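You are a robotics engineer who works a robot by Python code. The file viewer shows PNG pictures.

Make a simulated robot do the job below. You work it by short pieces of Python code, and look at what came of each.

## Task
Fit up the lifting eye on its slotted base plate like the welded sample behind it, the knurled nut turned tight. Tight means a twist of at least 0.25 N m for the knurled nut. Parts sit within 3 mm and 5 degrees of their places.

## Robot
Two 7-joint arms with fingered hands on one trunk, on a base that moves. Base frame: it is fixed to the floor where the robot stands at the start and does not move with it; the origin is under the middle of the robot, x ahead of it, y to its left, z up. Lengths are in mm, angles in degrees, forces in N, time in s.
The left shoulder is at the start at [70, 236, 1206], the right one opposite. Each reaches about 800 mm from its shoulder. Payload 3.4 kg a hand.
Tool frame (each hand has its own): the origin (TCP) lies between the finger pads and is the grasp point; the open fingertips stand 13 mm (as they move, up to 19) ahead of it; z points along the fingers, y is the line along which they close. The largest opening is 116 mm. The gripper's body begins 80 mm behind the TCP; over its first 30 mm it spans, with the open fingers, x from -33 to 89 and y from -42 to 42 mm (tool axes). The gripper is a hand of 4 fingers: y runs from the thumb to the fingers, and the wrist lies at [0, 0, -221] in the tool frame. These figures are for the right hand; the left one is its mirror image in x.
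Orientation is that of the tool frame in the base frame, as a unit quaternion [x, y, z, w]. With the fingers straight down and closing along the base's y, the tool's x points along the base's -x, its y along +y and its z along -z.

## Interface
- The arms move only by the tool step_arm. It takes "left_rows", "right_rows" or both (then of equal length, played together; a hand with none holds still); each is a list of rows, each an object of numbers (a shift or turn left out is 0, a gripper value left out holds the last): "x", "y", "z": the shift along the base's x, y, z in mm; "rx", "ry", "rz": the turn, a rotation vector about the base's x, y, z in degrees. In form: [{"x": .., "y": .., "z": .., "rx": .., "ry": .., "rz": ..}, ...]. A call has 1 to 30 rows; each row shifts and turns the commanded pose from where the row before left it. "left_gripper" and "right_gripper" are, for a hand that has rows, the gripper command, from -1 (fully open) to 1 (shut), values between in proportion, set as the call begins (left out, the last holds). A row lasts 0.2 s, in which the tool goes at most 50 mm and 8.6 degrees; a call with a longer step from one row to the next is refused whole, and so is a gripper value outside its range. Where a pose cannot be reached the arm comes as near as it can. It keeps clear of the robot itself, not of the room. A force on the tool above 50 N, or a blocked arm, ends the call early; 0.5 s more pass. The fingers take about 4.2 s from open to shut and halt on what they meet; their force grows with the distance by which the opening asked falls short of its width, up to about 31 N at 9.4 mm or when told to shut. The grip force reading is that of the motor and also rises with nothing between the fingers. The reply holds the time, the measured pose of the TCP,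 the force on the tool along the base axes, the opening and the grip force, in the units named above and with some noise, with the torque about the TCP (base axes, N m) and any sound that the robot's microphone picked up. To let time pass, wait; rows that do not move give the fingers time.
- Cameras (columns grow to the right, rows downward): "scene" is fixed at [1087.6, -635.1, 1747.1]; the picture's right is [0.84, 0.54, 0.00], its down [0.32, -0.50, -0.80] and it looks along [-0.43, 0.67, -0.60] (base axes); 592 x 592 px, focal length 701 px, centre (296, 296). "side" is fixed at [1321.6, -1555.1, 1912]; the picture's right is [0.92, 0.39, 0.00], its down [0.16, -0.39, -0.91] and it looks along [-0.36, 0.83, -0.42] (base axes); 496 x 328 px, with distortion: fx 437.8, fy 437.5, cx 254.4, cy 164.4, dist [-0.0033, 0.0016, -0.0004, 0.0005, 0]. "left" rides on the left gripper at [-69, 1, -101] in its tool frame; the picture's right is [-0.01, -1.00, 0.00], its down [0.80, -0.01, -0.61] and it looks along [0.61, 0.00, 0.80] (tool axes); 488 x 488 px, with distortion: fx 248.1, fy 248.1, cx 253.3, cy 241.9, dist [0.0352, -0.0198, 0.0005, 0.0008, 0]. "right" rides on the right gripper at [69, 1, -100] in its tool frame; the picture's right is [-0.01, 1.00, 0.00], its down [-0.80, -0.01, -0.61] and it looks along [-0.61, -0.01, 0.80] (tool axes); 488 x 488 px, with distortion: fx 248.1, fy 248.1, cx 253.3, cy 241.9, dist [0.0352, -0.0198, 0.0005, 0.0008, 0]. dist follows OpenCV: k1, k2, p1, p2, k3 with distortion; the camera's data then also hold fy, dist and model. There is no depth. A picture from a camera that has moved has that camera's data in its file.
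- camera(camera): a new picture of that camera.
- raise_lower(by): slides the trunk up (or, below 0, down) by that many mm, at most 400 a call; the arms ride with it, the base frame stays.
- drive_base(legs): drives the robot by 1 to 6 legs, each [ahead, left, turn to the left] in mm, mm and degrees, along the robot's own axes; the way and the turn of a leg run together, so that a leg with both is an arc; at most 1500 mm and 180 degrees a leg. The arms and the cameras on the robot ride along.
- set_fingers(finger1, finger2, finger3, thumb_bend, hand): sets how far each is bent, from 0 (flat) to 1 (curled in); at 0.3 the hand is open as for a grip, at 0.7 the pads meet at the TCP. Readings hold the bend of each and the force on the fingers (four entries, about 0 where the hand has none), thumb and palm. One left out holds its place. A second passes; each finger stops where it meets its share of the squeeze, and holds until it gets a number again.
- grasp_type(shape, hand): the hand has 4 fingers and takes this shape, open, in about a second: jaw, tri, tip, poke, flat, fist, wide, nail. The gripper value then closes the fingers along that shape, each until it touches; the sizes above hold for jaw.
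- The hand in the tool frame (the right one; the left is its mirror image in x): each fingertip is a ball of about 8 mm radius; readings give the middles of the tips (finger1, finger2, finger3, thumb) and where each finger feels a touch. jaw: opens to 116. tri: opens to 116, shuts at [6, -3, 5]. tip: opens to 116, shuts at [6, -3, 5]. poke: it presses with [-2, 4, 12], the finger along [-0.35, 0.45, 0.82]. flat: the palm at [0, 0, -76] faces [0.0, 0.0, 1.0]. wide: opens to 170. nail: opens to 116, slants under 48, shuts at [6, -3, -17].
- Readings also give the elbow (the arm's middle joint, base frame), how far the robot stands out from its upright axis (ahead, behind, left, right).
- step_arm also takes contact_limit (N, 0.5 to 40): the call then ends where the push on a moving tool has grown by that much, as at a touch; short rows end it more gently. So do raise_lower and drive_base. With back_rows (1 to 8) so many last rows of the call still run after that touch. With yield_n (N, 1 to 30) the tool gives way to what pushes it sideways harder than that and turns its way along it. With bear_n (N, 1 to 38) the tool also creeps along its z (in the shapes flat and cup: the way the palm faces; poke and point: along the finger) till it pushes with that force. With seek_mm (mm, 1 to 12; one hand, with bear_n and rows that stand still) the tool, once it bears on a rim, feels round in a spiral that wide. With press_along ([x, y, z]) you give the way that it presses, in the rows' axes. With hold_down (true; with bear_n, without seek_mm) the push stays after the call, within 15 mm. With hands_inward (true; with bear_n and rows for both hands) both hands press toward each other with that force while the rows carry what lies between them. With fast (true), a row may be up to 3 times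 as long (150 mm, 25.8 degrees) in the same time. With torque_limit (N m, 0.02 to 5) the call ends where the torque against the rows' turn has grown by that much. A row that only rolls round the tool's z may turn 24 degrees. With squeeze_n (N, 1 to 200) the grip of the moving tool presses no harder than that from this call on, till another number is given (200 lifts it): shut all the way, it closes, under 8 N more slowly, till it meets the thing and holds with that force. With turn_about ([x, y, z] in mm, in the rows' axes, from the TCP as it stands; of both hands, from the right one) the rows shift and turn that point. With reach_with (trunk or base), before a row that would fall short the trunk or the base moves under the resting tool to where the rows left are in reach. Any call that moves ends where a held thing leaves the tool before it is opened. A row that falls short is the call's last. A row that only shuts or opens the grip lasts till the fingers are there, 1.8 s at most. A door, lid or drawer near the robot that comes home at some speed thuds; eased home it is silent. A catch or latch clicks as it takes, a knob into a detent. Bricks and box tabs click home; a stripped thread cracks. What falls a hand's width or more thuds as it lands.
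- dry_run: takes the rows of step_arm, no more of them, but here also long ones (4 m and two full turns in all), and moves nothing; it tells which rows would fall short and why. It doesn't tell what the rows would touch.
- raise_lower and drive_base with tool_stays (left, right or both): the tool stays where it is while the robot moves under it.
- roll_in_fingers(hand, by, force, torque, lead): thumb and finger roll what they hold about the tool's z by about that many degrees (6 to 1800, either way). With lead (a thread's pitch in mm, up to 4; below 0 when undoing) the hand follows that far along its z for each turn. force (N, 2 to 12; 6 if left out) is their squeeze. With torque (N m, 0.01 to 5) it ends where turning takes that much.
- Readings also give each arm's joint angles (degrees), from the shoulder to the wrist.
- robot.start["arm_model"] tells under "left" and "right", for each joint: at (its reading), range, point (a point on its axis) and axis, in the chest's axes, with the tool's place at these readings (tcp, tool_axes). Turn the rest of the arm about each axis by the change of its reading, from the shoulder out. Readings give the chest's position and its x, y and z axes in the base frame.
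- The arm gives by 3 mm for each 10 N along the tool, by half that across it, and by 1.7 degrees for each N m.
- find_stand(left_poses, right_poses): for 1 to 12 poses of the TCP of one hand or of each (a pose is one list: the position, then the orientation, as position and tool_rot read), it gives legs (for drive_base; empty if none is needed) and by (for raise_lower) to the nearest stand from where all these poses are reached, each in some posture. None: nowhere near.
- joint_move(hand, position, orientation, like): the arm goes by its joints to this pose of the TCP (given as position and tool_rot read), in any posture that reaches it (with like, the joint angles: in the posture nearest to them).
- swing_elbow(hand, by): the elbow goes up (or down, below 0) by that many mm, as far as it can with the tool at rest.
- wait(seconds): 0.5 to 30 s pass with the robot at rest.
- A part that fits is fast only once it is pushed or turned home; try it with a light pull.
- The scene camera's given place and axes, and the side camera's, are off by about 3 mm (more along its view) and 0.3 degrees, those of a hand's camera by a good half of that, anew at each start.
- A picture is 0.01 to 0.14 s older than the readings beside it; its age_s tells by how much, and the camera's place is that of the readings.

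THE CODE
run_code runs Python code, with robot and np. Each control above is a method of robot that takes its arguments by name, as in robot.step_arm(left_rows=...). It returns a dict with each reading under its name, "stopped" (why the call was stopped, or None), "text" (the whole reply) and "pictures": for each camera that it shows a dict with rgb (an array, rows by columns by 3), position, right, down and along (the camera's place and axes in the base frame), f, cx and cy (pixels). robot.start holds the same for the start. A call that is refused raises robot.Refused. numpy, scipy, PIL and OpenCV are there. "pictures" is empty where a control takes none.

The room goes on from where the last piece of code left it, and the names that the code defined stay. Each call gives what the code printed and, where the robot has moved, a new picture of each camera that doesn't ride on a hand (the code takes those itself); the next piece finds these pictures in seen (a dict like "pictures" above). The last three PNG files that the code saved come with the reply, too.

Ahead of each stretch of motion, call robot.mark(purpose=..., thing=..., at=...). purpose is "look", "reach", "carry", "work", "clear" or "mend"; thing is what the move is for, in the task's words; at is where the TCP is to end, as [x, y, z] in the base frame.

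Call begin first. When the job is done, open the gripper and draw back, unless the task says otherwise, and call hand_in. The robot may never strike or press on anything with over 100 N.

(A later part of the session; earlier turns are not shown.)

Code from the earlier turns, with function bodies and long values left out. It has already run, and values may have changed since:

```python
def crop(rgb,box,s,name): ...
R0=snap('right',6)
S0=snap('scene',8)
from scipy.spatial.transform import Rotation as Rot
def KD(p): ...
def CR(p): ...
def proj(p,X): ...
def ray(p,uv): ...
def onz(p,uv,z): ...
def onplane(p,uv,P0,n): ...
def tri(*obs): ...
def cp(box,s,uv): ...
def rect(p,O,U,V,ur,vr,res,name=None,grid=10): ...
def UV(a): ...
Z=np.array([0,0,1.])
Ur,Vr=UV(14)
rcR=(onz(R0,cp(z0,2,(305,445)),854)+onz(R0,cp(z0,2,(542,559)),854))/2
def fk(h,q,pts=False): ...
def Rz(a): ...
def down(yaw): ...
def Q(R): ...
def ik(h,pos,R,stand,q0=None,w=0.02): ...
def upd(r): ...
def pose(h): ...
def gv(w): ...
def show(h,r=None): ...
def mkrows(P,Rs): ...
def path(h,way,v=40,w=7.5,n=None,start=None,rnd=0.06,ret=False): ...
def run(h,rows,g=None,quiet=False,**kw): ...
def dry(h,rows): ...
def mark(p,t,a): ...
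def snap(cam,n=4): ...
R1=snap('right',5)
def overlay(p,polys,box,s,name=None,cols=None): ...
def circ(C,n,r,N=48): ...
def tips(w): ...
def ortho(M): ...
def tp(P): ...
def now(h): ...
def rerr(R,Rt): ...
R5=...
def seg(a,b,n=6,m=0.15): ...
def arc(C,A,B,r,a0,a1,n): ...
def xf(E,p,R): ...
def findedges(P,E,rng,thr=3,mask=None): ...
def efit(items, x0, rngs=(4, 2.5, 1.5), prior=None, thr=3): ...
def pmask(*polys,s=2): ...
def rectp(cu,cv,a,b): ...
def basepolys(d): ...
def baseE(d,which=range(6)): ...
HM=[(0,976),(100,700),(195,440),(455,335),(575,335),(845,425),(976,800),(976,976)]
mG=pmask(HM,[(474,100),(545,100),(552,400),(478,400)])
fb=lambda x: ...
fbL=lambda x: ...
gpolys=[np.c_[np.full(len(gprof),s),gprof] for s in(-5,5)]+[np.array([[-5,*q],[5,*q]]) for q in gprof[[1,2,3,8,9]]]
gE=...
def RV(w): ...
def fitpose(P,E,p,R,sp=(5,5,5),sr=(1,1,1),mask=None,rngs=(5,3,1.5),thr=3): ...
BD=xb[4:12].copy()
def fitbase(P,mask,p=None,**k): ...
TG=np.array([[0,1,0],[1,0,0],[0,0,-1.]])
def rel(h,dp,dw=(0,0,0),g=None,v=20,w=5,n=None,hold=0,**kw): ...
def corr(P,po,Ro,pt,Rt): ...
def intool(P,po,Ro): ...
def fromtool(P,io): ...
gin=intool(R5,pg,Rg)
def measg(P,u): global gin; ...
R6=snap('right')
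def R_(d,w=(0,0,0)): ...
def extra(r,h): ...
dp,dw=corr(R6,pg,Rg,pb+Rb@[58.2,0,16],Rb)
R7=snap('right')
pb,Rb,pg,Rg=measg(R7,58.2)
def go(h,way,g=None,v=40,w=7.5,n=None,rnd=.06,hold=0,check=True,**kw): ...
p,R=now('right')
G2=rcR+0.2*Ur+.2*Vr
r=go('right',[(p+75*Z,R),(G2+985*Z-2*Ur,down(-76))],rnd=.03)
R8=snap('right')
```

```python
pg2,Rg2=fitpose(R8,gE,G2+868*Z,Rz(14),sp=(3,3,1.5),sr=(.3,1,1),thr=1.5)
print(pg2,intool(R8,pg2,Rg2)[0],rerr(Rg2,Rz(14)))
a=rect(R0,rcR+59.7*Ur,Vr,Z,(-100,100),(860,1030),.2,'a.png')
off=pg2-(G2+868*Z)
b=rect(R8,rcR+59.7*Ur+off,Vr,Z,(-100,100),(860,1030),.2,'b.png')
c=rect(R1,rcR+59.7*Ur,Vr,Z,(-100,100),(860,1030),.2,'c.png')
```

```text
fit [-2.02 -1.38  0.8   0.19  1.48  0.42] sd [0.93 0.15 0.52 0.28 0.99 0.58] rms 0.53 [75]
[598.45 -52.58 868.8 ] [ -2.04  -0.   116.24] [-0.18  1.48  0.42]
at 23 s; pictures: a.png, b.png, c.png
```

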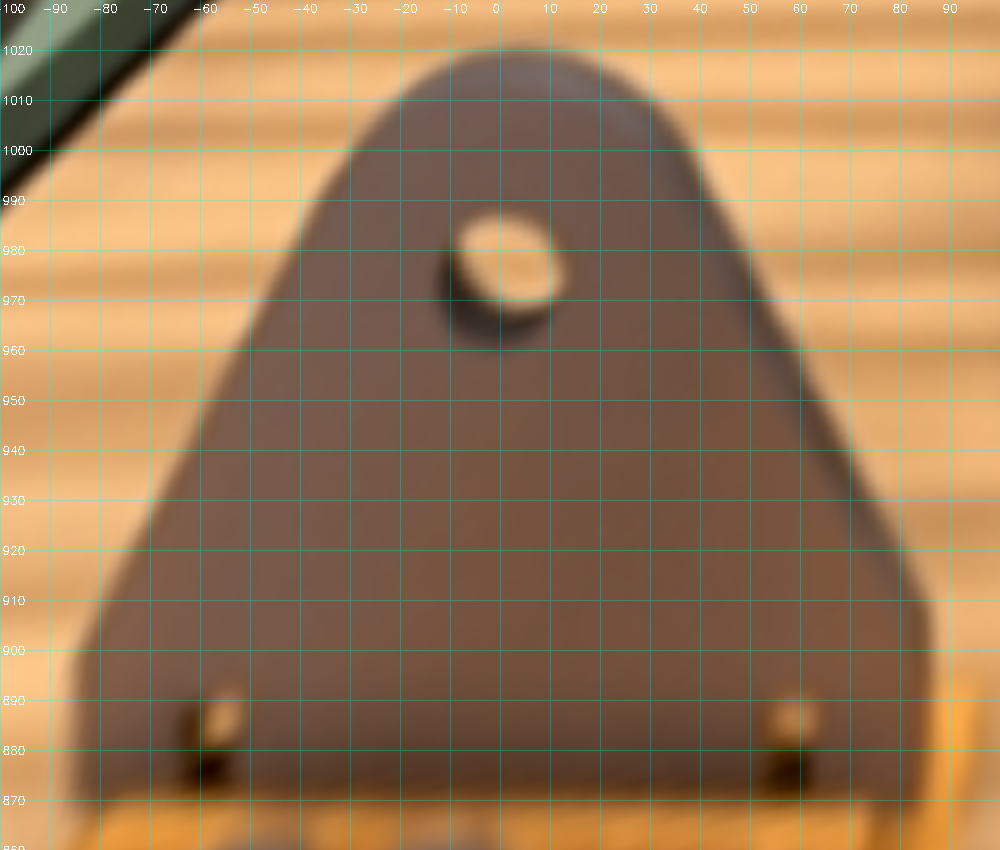

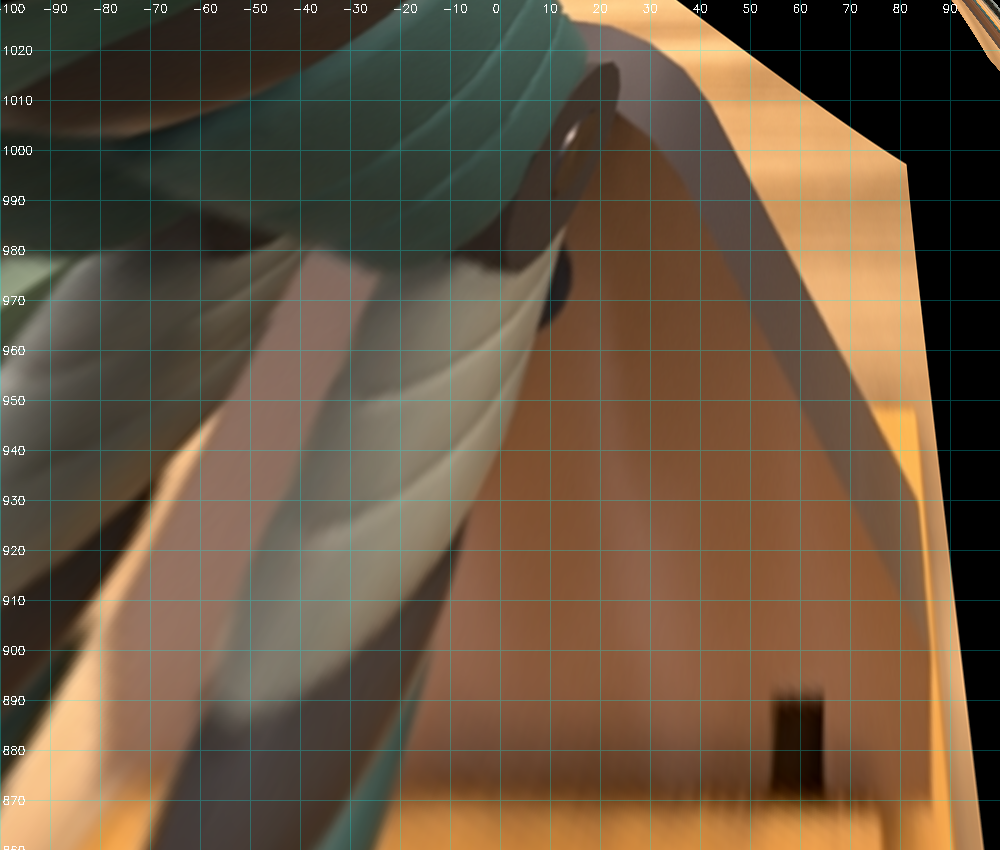

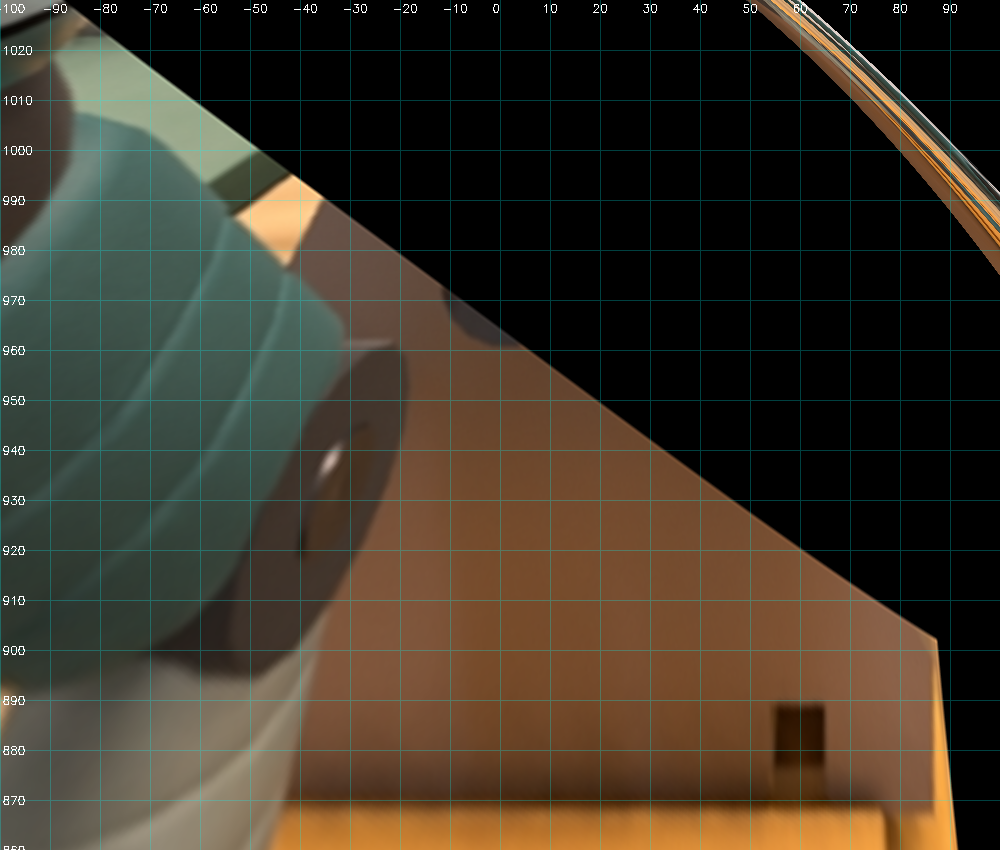

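```python
r=rel('right',-81*Z-1.0*Vr,v=25)
assert max(r['right_finger forces'])<1 and not r['stopped']
r=run('right',[{'x':0.}],1)
assert r['right_gripper_width']>5
R9=snap('right');crop(R9['rgb'],(0,0,488,488),2,'b.png')
BP=np.array([447.2,433.4,865.5]);Ub,Vb=UV(11.15)
GN=BP-58.2*Ub
mark('carry','second gusset',GN+36*Z)
p,R=now('right')
r=go('right',[(p+75*Z,R),(GN+112*Z-80*Vb,down(-79.4)),(GN+70*Z,down(-79.4))],rnd=.025)
R10=snap('right');pb,Rb=fitbase(R10,pmask(HM,[(474,100),(545,100),(552,400),(478,400)],[(720,0),(976,0),(976,600),(720,600)]),rngs=(7,4,2,1.5))
crop(R10['rgb'],(0,0,488,488),2,'a.png')
```

```text
t 25.3 stop None | right [597.2, -54.9, 904.4] [0.615, 0.788, 0.002, 0.0] F [0.7, 0.1, -0.2] T [0.0, 0.0, 0.03] w 22.9 ff [0.1, 0.0, 0.0, 0.0, 0.0, 0.0] q [72.0, 87.9, -85.2, 76.2, 92.9, -76.8, -9.0]
t 27.1 stop None | right [596.9, -53.3, 904.0] [0.614, 0.789, 0.002, -0.001] F [1.7, 0.5, -0.8] T [0.0, -0.07, 0.06] w 7.3 ff [27.0, 28.8, 26.4, 0.1, 28.0, 0.1] q [71.9, 88.0, -85.3, 76.4, 92.8, -76.6, -8.9]
t 31.5 stop None | right [386.8, 424.2, 939.8] [0.641, 0.768, -0.002, 0.0] F [-0.2, 0.2, -2.9] T [0.0, 0.02, 0.03] w 7.1 ff [27.4, 28.4, 27.8, 0.1, 27.8, 0.0] q [77.9, 38.0, -86.5, 127.3, 80.2, -92.5, 95.7]
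   eff [388.5  424.89 940.39] err [-1.6   2.74  4.89] [-0.23  0.38 -0.33]
fit [ 0.81 -0.06 -0.07 -0.06 -0.34 -0.12] sd [0.14 0.07 0.23 0.28 0.35 0.09] rms 0.22 [48]
at 32 s; pictures: scene, side, b.png, a.png
```

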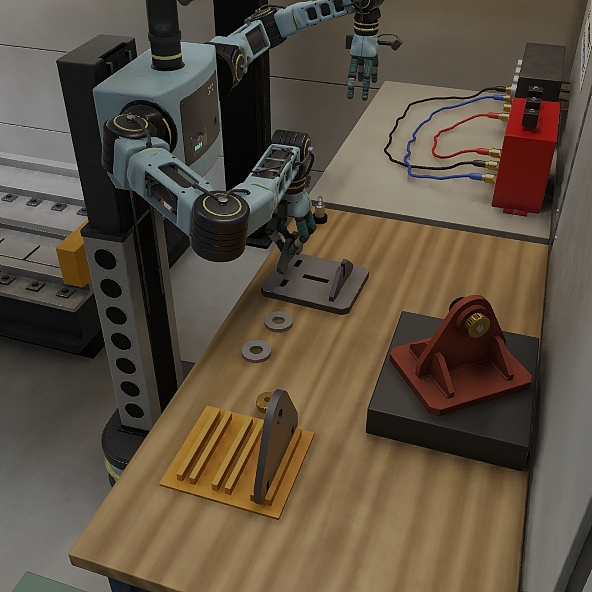

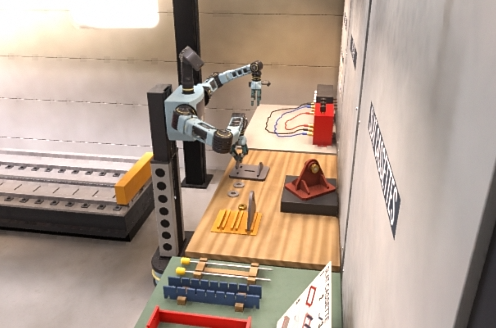

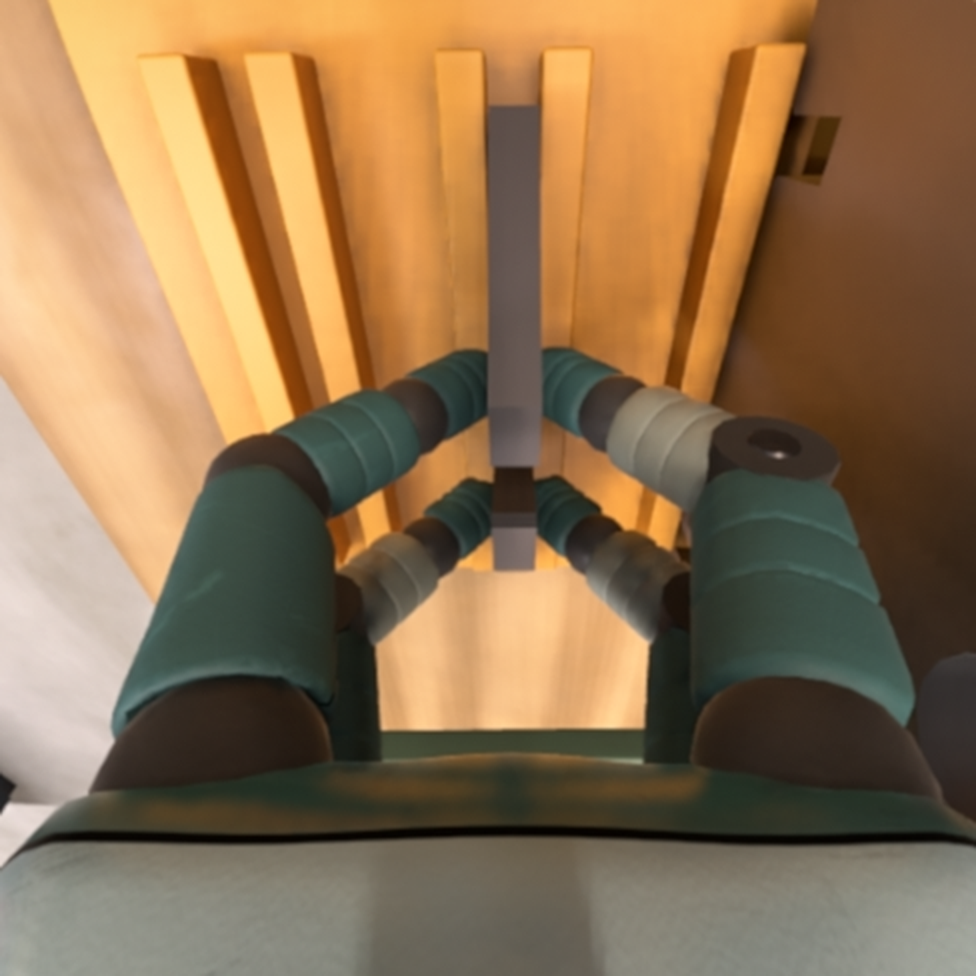

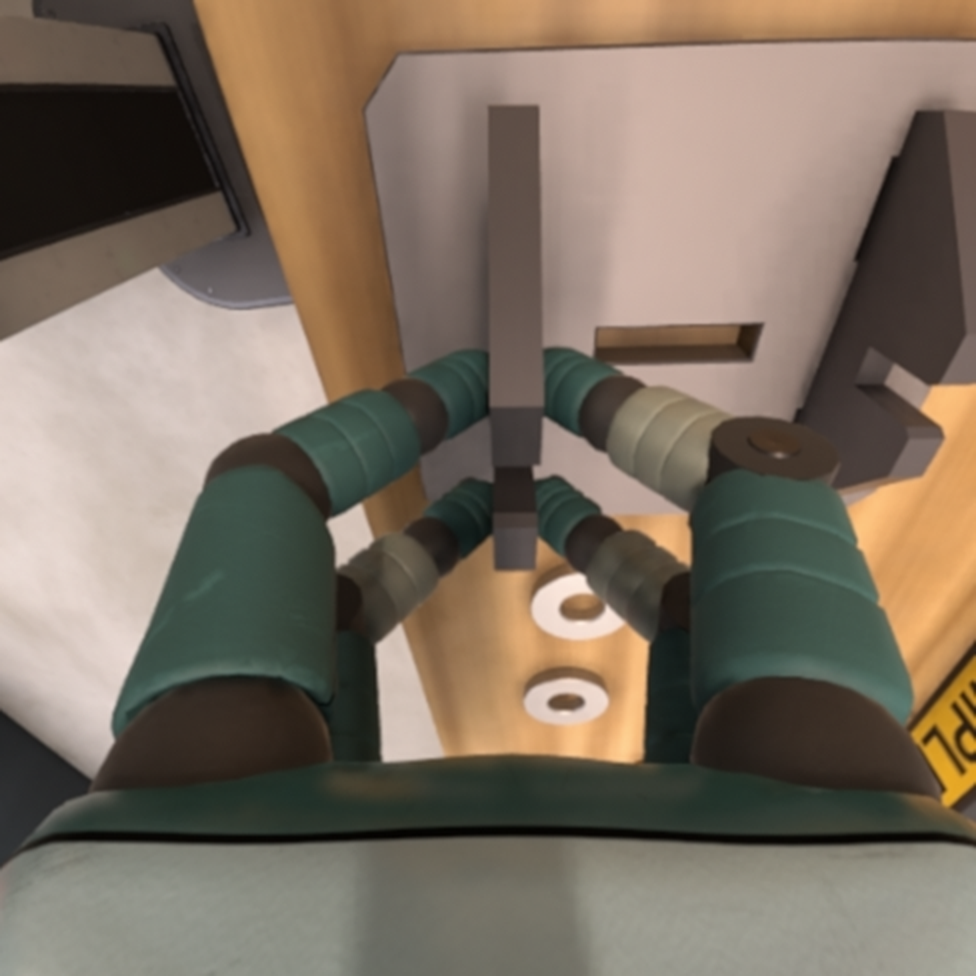

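```python
def dense(P,n=8): return np.vstack([np.linspace(P[i],P[i+1],n) for i in range(len(P)-1)]) if len(P)>1 else P
_ov=overlay
def overlay(p,polys,box,s,name=None,cols=None): return _ov(p,[dense(np.atleast_2d(q)) for q in polys],box,s,name,cols)
mG=pmask(HM,[(474,95),(548,95),(552,400),(478,400)],[(905,100),(976,100),(976,600),(740,600),(790,380)])
R10=snap('right');pb,Rb,pg,Rg=measg(R10,-58.2);print(gin)
```

```text
fit [ 0.8  -0.05 -0.08 -0.05 -0.39 -0.12] sd [0.13 0.03 0.14 0.28 0.33 0.04] rms 0.21 [64]
fit [-0.05  0.7   0.83 -0.61 -0.29 -1.41] sd [0.17 0.05 0.1  0.1  0.19 0.1 ] rms 0.17 [77]
base [447.72 434.09 864.88] rel base [-0.99  3.87 41.87] [ 0.13  1.55 -1.27]
(array([ 1.7 ,  0.64, 34.03]), array([[-0.01,  1.  , -0.  ],
       [ 1.  ,  0.01,  0.01],
       [ 0.01, -0.  , -1.  ]]))
at 32 s; pictures: a.png
```

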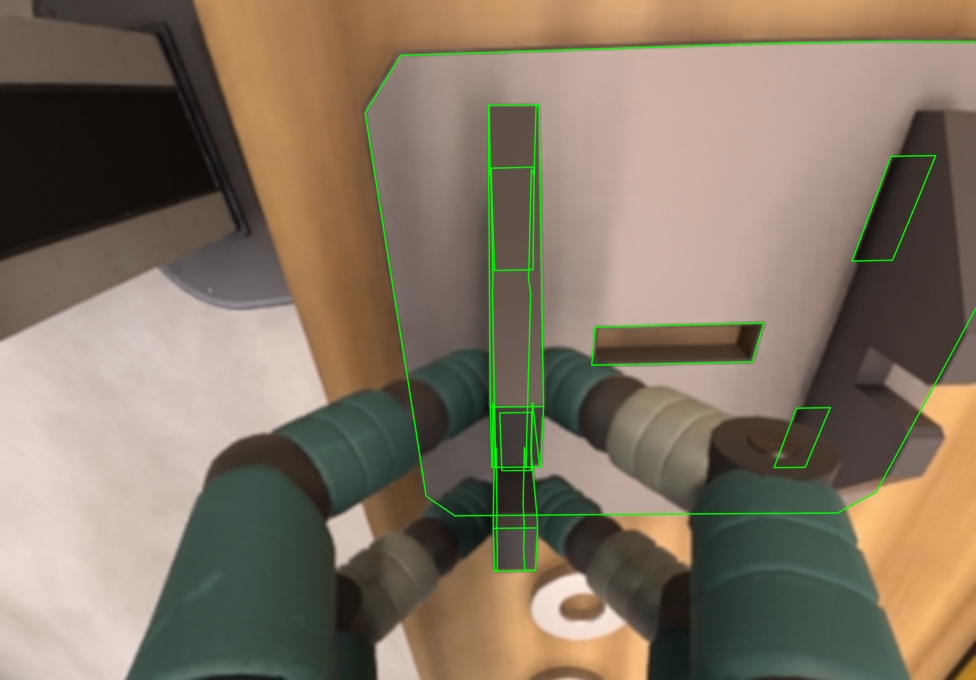

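```python
dp,dw=corr(R10,pg,Rg,pb+Rb@[-58.2,0,19],Rb@RV([0,.4,0]));print(dp,dw)
r=rel('right',dp,dw,v=12)
R11=snap('right');pb,Rb,pg,Rg=measg(R11,-58.2)
dp,dw=corr(R11,pg,Rg,pb+Rb@[-58.2,0,16],Rb@RV([0,.4,0]));print(dp,dw)
assert np.linalg.norm(dp[:2])<3 and np.linalg.norm(dw)<1.5
r=run('right',[R_(dp,dw)]+[R_(-2*Z)]*10,contact_limit=7)
R12=snap('right');pb,Rb,pg,Rg=measg(R12,-58.2)
```

```text
[  1.22  -3.66 -22.87] [ 0.09 -1.16  1.27]
t 32.5 stop None | right [388.8, 419.9, 915.5] [0.633, 0.774, 0.004, 0.006] F [1.2, 0.4, -4.8] T [0.01, 0.03, -0.04] w 7.1 ff [27.3, 28.4, 27.8, 0.1, 27.9, 0.1] q [75.7, 38.8, -89.4, 127.5, 75.1, -90.4, 94.4]
fit [ 0.09 -0.92 -0.89 -0.02 -0.16 -0.03] sd [0.14 0.04 0.13 0.26 0.29 0.04] rms 0.23 [55]
fit [-0.04 -0.01  0.1  -0.09  0.05 -0.  ] sd [0.19 0.05 0.1  0.1  0.22 0.11] rms 0.26 [75]
base [447.19 433.11 864.08] rel base [ 0.11 -0.7  17.26] [-0.16  0.24 -0.12]
[-0.12  0.59 -1.26] [0.13 0.19 0.12]
t 35.3 stop stopped in row 11 (right hand): the force on the tool changed by as much as was asked; the commanded pose now lies on the row's line, as far along as the tool got | right [389.0, 420.0, 900.0] [0.633, 0.774, 0.006, 0.006] F [-0.6, 0.5, -2.7] T [0.03, 0.02, 0.01] w 7.7 ff [28.0, 28.5, 27.9, 0.0, 29.2, 0.1] q [73.9, 38.9, -90.7, 126.7, 72.5, -88.9, 93.8]
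fit [ 1.19 -0.16  0.42  0.28  0.1  -0.38] sd [0.17 0.07 0.22 0.37 0.29 0.07] rms 0.13 [31]
fit [ 0.11  0.21 -0.08  0.38  0.03  0.1 ] sd [0.2  0.05 0.09 0.1  0.22 0.12] rms 0.26 [75]
base [448.13 434.07 865.38] rel base [ 0.28 -1.11  0.78] [ 0.04 -0.08  0.27]
at 35 s; pictures: scene, side, a.png
```

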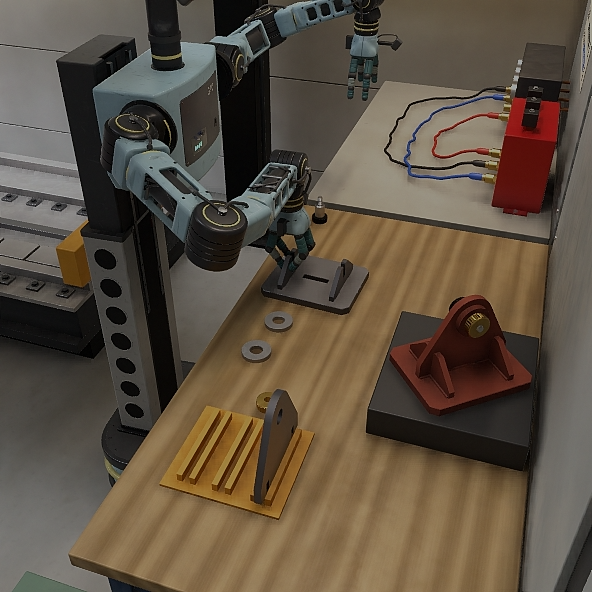

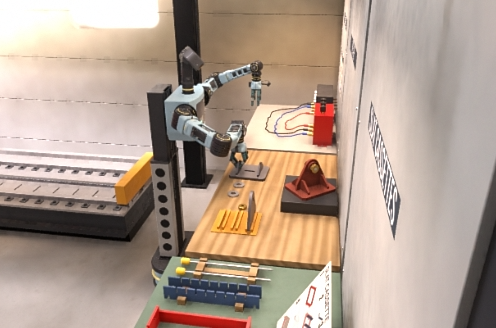

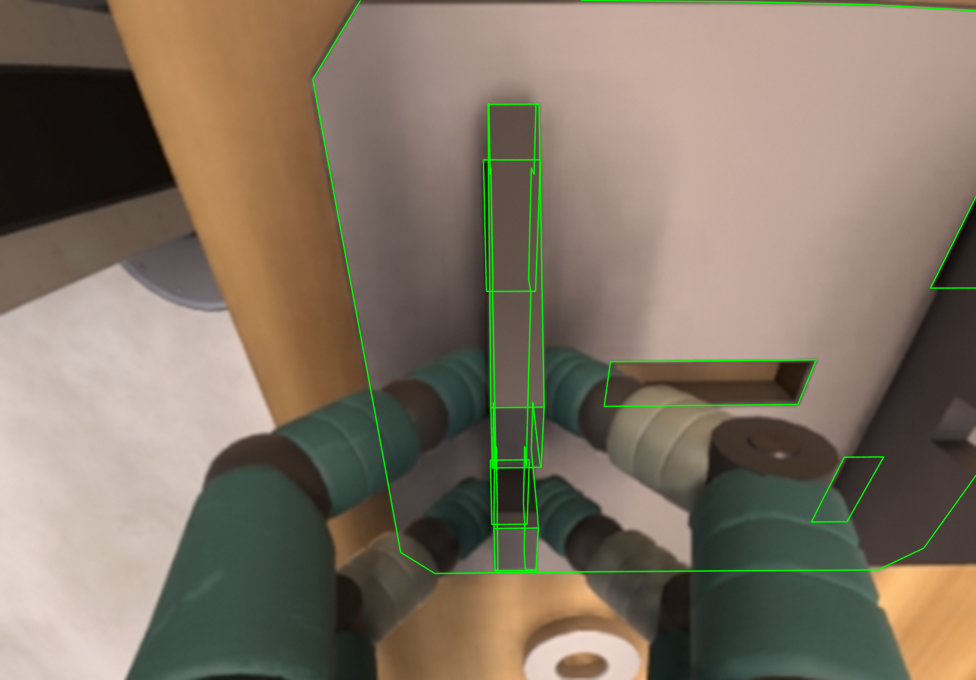

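```python
p,R=now('right')
mark('clear','second gusset',p+60*Z)
r=run('right',[{'x':0.}],gv(34))
LG=rcR+65.7*Ur+.3*Vr
mark('reach','lug plate',LG+965*Z)
r=go('right',[(p+80*Z,R),(LG+1040*Z+120*Vr,down(-76)),(LG+1040*Z,down(-76))],rnd=.03)
R13=snap('right');crop(R13['rgb'],(0,0,488,488),2,'a.png')
```

```text
t 36.4 stop None | right [388.7, 420.5, 899.6] [0.633, 0.774, 0.005, 0.006] F [0.4, -0.4, -0.1] T [0.03, 0.0, 0.0] w 34.5 ff [0.1, 0.1, 0.0, 0.0, 0.0, 0.0] q [73.9, 38.7, -90.8, 126.6, 72.4, -89.0, 93.9]
t 41.2 stop None | right [662.3, -32.9, 1040.5] [0.614, 0.789, 0.003, -0.003] F [0.7, 0.4, -0.9] T [0.01, 0.0, 0.0] w 34.4 ff [0.0, 0.1, 0.1, 0.0, 0.1, 0.0] q [84.5, 71.8, -69.0, 56.9, 80.3, -102.1, -13.1]
   eff [ 664.33  -33.57 1041.56] err [0.73 1.24 1.56] [0.37 0.04 0.22]
at 41 s; pictures: scene, side, a.png
```

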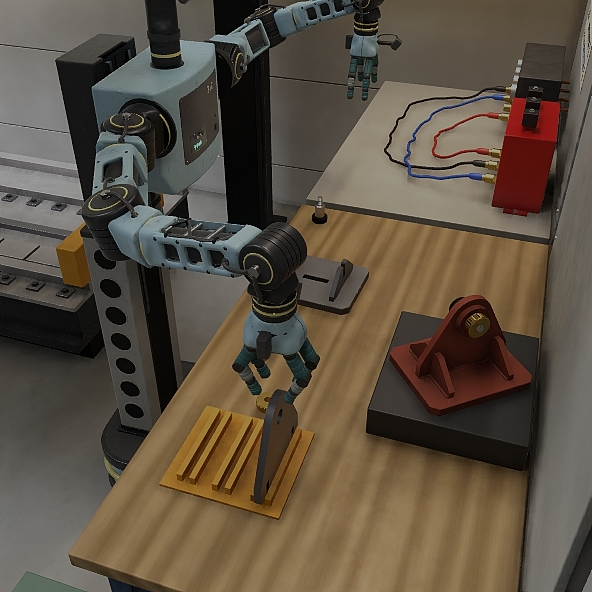

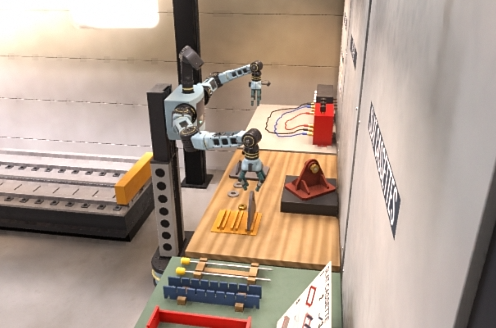

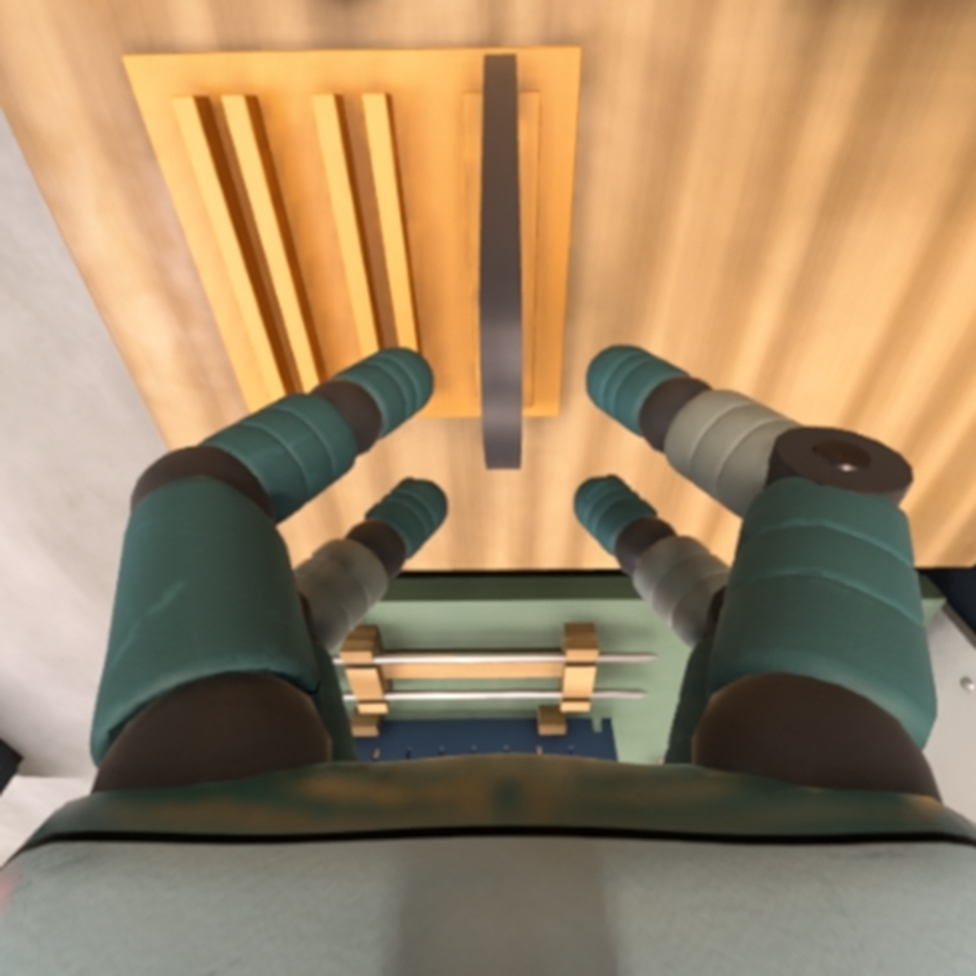

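```python
def lugtan(d):
    L,Hs,He,Rt,T=d[:5];v=np.array([L,Hs-He]);a=np.arctan2(v[1],v[0])+np.arccos(Rt/np.linalg.norm(v))
    return np.degrees(a),np.array([Rt*np.cos(a),He+Rt*np.sin(a)])
def lugpolys(d):
    L,Hs,He,Rt,T=d[:5];a,t=lugtan(d);th=np.radians(np.linspace(a,180-a,11))
    pr=np.vstack([[(28,-12),(28,0),(52.5,0),(52.5,22),(64,22),(64,0),(L,0),(L,Hs)],np.c_[Rt*np.cos(th),He+Rt*np.sin(th)],[(-L,Hs),(-L,0),(-64,0),(-64,22),(-52.5,22),(-52.5,0),(-28,0),(-28,-12),(28,-12)]])
    return [np.c_[np.full(len(pr),s*T/2),pr] for s in(-1,1)]+[circ([s*T/2,0,He],[1,0,0],13) for s in(-1,1)]+[np.array([[-T/2,L,Hs],[T/2,L,Hs]])]
def lugE_edge(d,cam):
    # edge-on view; cam = camera (y,z) in lug frame
    L,Hs,He,Rt,T=d[:5];a,t=lugtan(d);v=np.array(cam)-[0,He];b=np.arctan2(v[1],v[0])+np.arccos(Rt/np.linalg.norm(v));q=[Rt*np.cos(b),He+Rt*np.sin(b)]
    return np.vstack([seg([-T/2,L,Hs],[T/2,L,Hs],8,.25),seg([-T/2,*q],[T/2,*q],6,.25)]+[seg([s*T/2,L,Hs],[s*T/2,*t],14,.04) for s in(-1,1)]+[arc([s*T/2,0,He],[0,1,0],[0,0,1],Rt,a,110,6) for s in(-1,1)])
def lugE8(d):
    L,Hs,He,Rt,T=d[:5];a,t=lugtan(d)
    return np.vstack([seg([-T/2,L,Hs],[T/2,L,Hs],6,.25),seg([T/2,L,Hs],[T/2,*t],14,.05),seg([-T/2,L,Hs],[-T/2,*t],14,.05),seg([-T/2,L,2],[-T/2,L,Hs],6),arc([T/2,0,He],[0,1,0],[0,0,1],Rt,a,80,8)])
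def lugE0(d):
    L,Hs,He,Rt,T=d[:5];a,t=lugtan(d)
    return np.vstack([seg([T/2,L,Hs],[T/2,*t],14,.05),seg([-T/2,-L,Hs],[-T/2,-t[0],t[1]],14,.05),seg([T/2,L,2],[T/2,L,Hs],5),seg([-T/2,-L,5],[-T/2,-L,Hs],5),arc([T/2,0,He],[0,1,0],[0,0,1],Rt,a,130,12),arc([-T/2,0,He],[0,1,0],[0,0,1],d[5],10,110,5),arc([-T/2,0,He],[0,1,0],[0,0,1],d[5],210,270,5)])
def rackE(k,sel):
    a0,a1,b,rl=k
    E={'top':seg([a0,b,0],[40,b,0],16),'left':seg([a0,-20,0],[a0,b,0],10),'bot':seg([-30,-b,0],[15,-b,0],6),'right':seg([a1,-b,0],[a1,b,0],10),'bot2':seg([80,-b,0],[a1,-b,0],5),'left2':seg([a0,-b,0],[a0,-20,0],6)}
    return np.vstack([E[s] for s in sel])
def camoff(P,d):
    q=dict(P);q['position']=P['position']+d;return q
def mk(fl,sel): return lambda x:np.vstack([xf(fl(x[:6]),LG+867*Z+Rz(14)@x[6:9],Rz(14)@RV([0,x[9],x[10]])),xf(rackE(x[11:15],sel),rcR+855*Z,Rz(14+x[15]))])
x0=np.r_[85.5,33,106.5,40,12,13,0,0,0,0,0,-99,99,89.5,0,0,np.zeros(9)];x0[19:22]=-off
xl=efit([(lambda x:camoff(R0,x[16:19]),mk(lugE0,['top','left','left2','bot']),None),(lambda x:camoff(R8,x[19:22]),mk(lugE8,['top','left','bot']),None),(lambda x:camoff(R13,x[22:25]),mk(lambda d:lugE_edge(d,(70,274)),['top','left','right','bot2']),None)],x0,rngs=(4,3,2,1.5),prior=lambda x:np.r_[x[16:25]*.3,x[14],x[8]*2,x[9]*.2,(x[4]-12)*2])
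LD=xl[:6];pl_=LG+867*Z+Rz(14)@xl[6:9];Rl_=Rz(14)@RV([0,xl[9],xl[10]])
overlay(camoff(R8,xl[19:22]),[q@Rl_.T+pl_ for q in lugpolys(LD)],(280,0,488,300),3,'a.png')
overlay(camoff(R0,xl[16:19]),[q@Rl_.T+pl_ for q in lugpolys(LD)],(170,250,290,360),7,'b.png')
pl13=pl_-xl[22:25];print(intool(R13,pl13,Rl_)[0],rerr(intool(R13,pl13,Rl_)[1],TG))
```

```text
fit [  84.94   31.35  106.99   39.68   11.9    12.61   -1.06    0.36   -0.
    0.03    0.31 -100.51   98.91   89.82   -0.      0.38   -0.33    0.82
    0.13   -0.04    0.73   -0.45   -0.1     0.6    -0.56] sd [0.24 0.56 0.41 0.18 0.05 0.24 0.72 0.16 0.15 0.1  0.14 0.61 0.69 0.18
 0.3  0.06 0.73 0.26 0.68 0.6  0.22 0.42 0.63 0.25 0.54] rms 0.16 [97, 80, 95]
[ -2.38  -2.29 173.99] [ 0.09 -0.37 -0.09]
at 41 s; pictures: a.png, b.png
```

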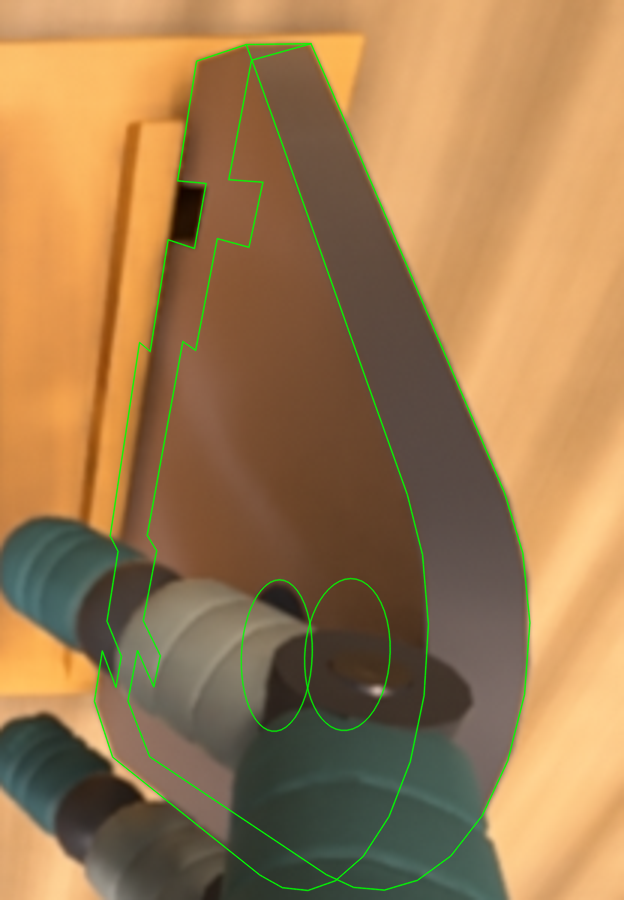

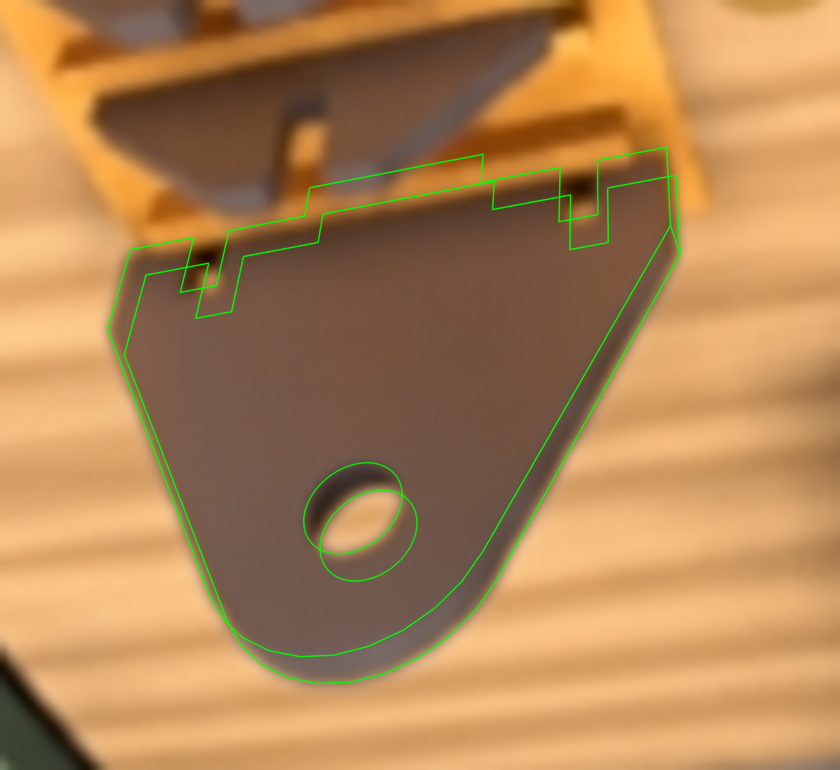

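```python
p,R=tp(R13);Rt=Rl_@TG.T;pt=pl13-Rt@[0,.7,98]
r=rel('right',pt-p,rerr(Rt,R),g=gv(28),v=25)
assert max(r['right_finger forces'])<1 and not r['stopped']
r=run('right',[{'x':0.}],1)
assert r['right_gripper_width']>7
R14=snap('right');crop(R14['rgb'],(0,0,488,488),2,'b.png')
mark('carry','lug plate',BP+98*Z)
p,R=now('right')
r=go('right',[(p+45*Z,R),(BP+185*Z-100*Vb,down(5)),(BP+178*Z,down(11.15))],v=32,w=7,rnd=.025)
R15=snap('right');crop(R15['rgb'],(0,0,488,488),2,'a.png')
```

```text
t 42.7 stop None | right [660.0, -37.2, 965.2] [0.615, 0.789, 0.001, 0.001] F [0.4, -0.2, 1.0] T [-0.03, 0.01, 0.0] w 28.2 ff [0.0, 0.0, 0.1, 0.1, 0.1, 0.0] q [73.4, 73.5, -70.3, 59.0, 84.1, -90.7, -12.3]
t 44.8 stop None | right [661.0, -37.4, 963.1] [0.614, 0.789, 0.0, 0.002] F [-0.8, 0.7, 0.0] T [-0.09, -0.02, 0.02] w 8.3 ff [28.4, 28.6, 29.2, 0.1, 28.5, 0.1] q [73.3, 73.7, -70.3, 59.3, 84.0, -90.5, -12.1]
t 50.1 stop None | right [445.6, 432.1, 1045.3] [-0.097, 0.995, -0.002, -0.004] F [0.0, -0.1, -15.6] T [0.0, -0.06, 0.0] w 8.4 ff [27.7, 27.8, 27.7, 0.0, 27.6, 0.1] q [87.0, 35.6, -74.8, 115.0, 93.8, -103.4, -4.4]
   eff [ 446.91  433.36 1045.9 ] err [-0.29 -0.04  2.4 ] [-0.27  0.46  0.03]
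at 50 s; pictures: scene, side, b.png, a.png
```

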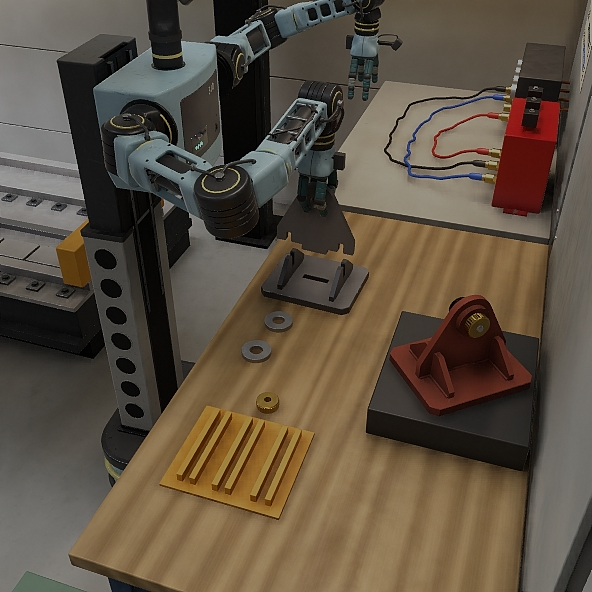

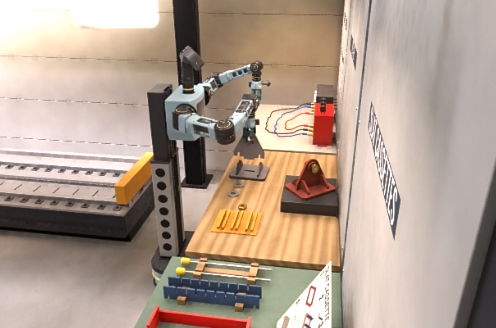

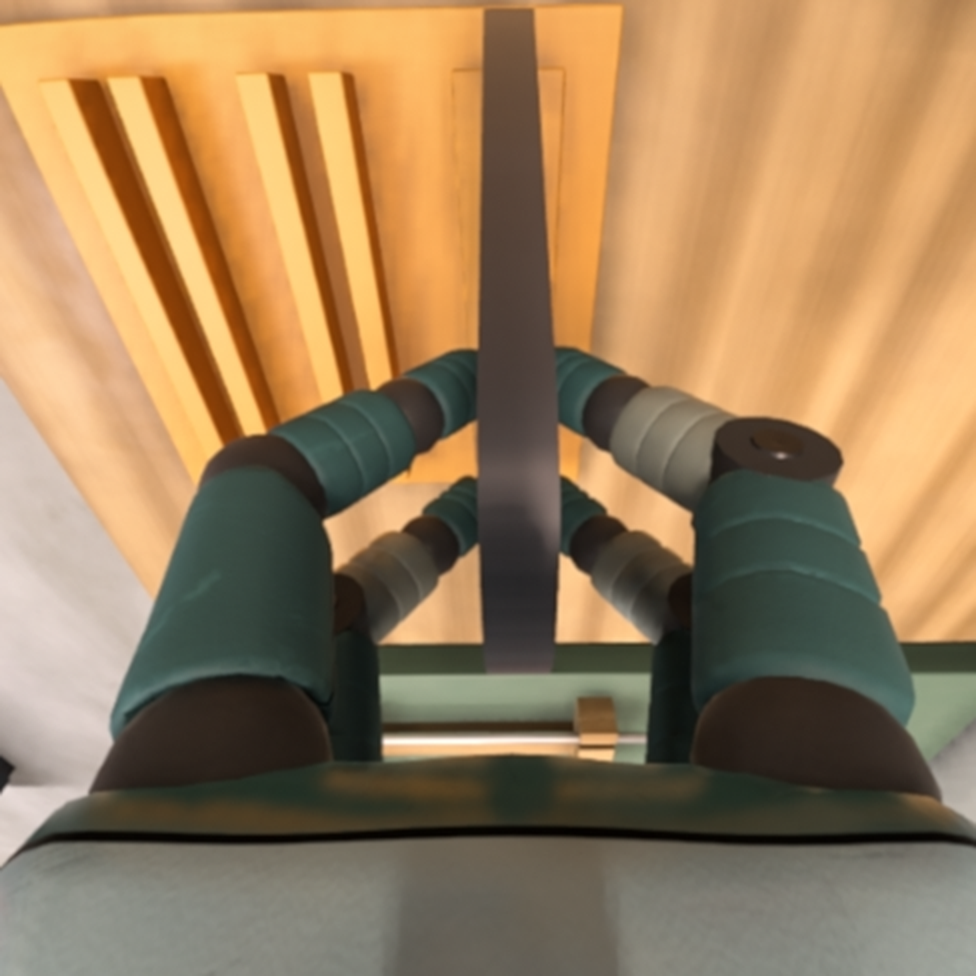

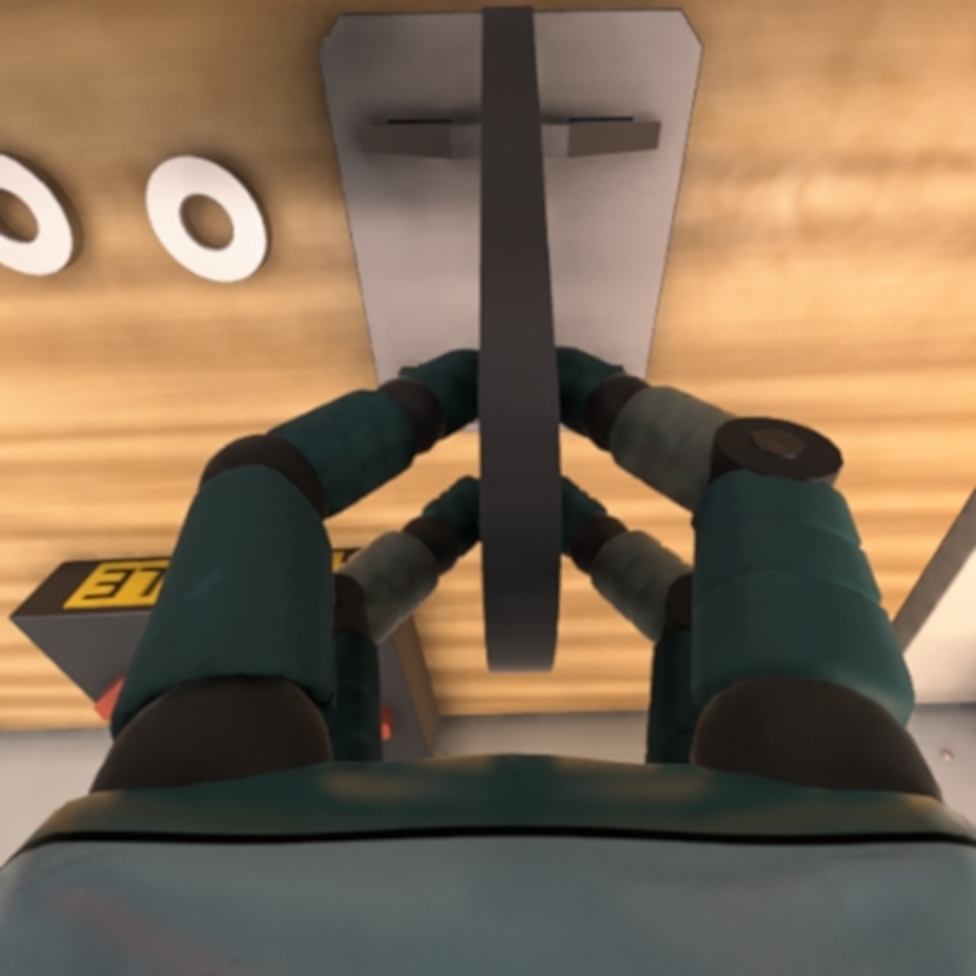

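```python
mL=pmask(HM,[(470,0),(545,0),(570,400),(468,400)])
lin=(np.array([0,.7,98]),TG)
def measl(P):
    global lin
    pb,Rb=fitpose(P,baseE(BD,[0]),BP,Rz(11.15),sp=(5,5,2),sr=(.25,.25,1),mask=mL,rngs=(6,3,2,1.5))
    for k in range(2):
        pl,Rl=fromtool(P,lin);c=Rl.T@(P['position']-pl)
        pl,Rl=fitpose(P,lugE_edge(LD,c[1:]),pl,Rl,sr=(.3,1,1),thr=1.5);lin=intool(P,pl,Rl)
    print('base',pb,'rel base',Rb.T@(pl-pb),rerr(Rb.T@Rl,Rz(90)),'in tool',lin[0],rerr(lin[1],TG))
    overlay(P,[q@Rl.T+pl for q in lugpolys(LD)]+[q@Rb.T+pb for q in basepolys(BD)]+[(q+[s*58.2,0,0])@Rb.T+pb for q in gpolys for s in(-1,1)],(90,0,430,340),3,'a.png',cols=[(255,0,0)]*5+[(0,255,0)]*6+[(0,255,255)]*14)
    return pb,Rb,pl,Rl
pb,Rb,pl,Rl=measl(R15)
S15=snap('scene',6)
fS=lambda x:xf(baseE(BD,[0,1]),BP+[x[0],x[1],0],Rz(11.15))
xs=efit([(S0,fS,None)],[2,5]);SO=np.r_[xs,0]
overlay(camoff(S15,-SO),[q@Rl.T+pl-pb+BP for q in lugpolys(LD)[:1]]+[q@Rb.T+BP for q in basepolys(BD)[:2]],(255,185,375,320),8,'b.png');
crop(S15['rgb'],(255,185,375,320),8,'c.png')
```

```text
fit [-0.    0.72 -2.06  0.04  0.74  0.06] sd [0.06 0.12 0.22 0.25 0.28 0.06] rms 0.24 [64]
fit [-0.58  2.02  2.07  0.24  0.62  0.09] sd [0.33 0.11 0.18 0.21 0.12 0.16] rms 0.23 [54]
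fit [-0.25  0.11 -0.18  0.21  0.1  -0.12] sd [0.29 0.1  0.16 0.19 0.11 0.14] rms 0.22 [54]
base [447.06 434.11 863.44] rel base [-4.38 -1.08 86.33] [-0.93  0.2  -0.07] in tool [ 2.13 -0.13 96.11] [0.72 0.45 0.03]
fit [3.34 2.09] sd [0.15 0.14] rms 0.23 [145]
at 50 s; pictures: a.png, b.png, c.png
```

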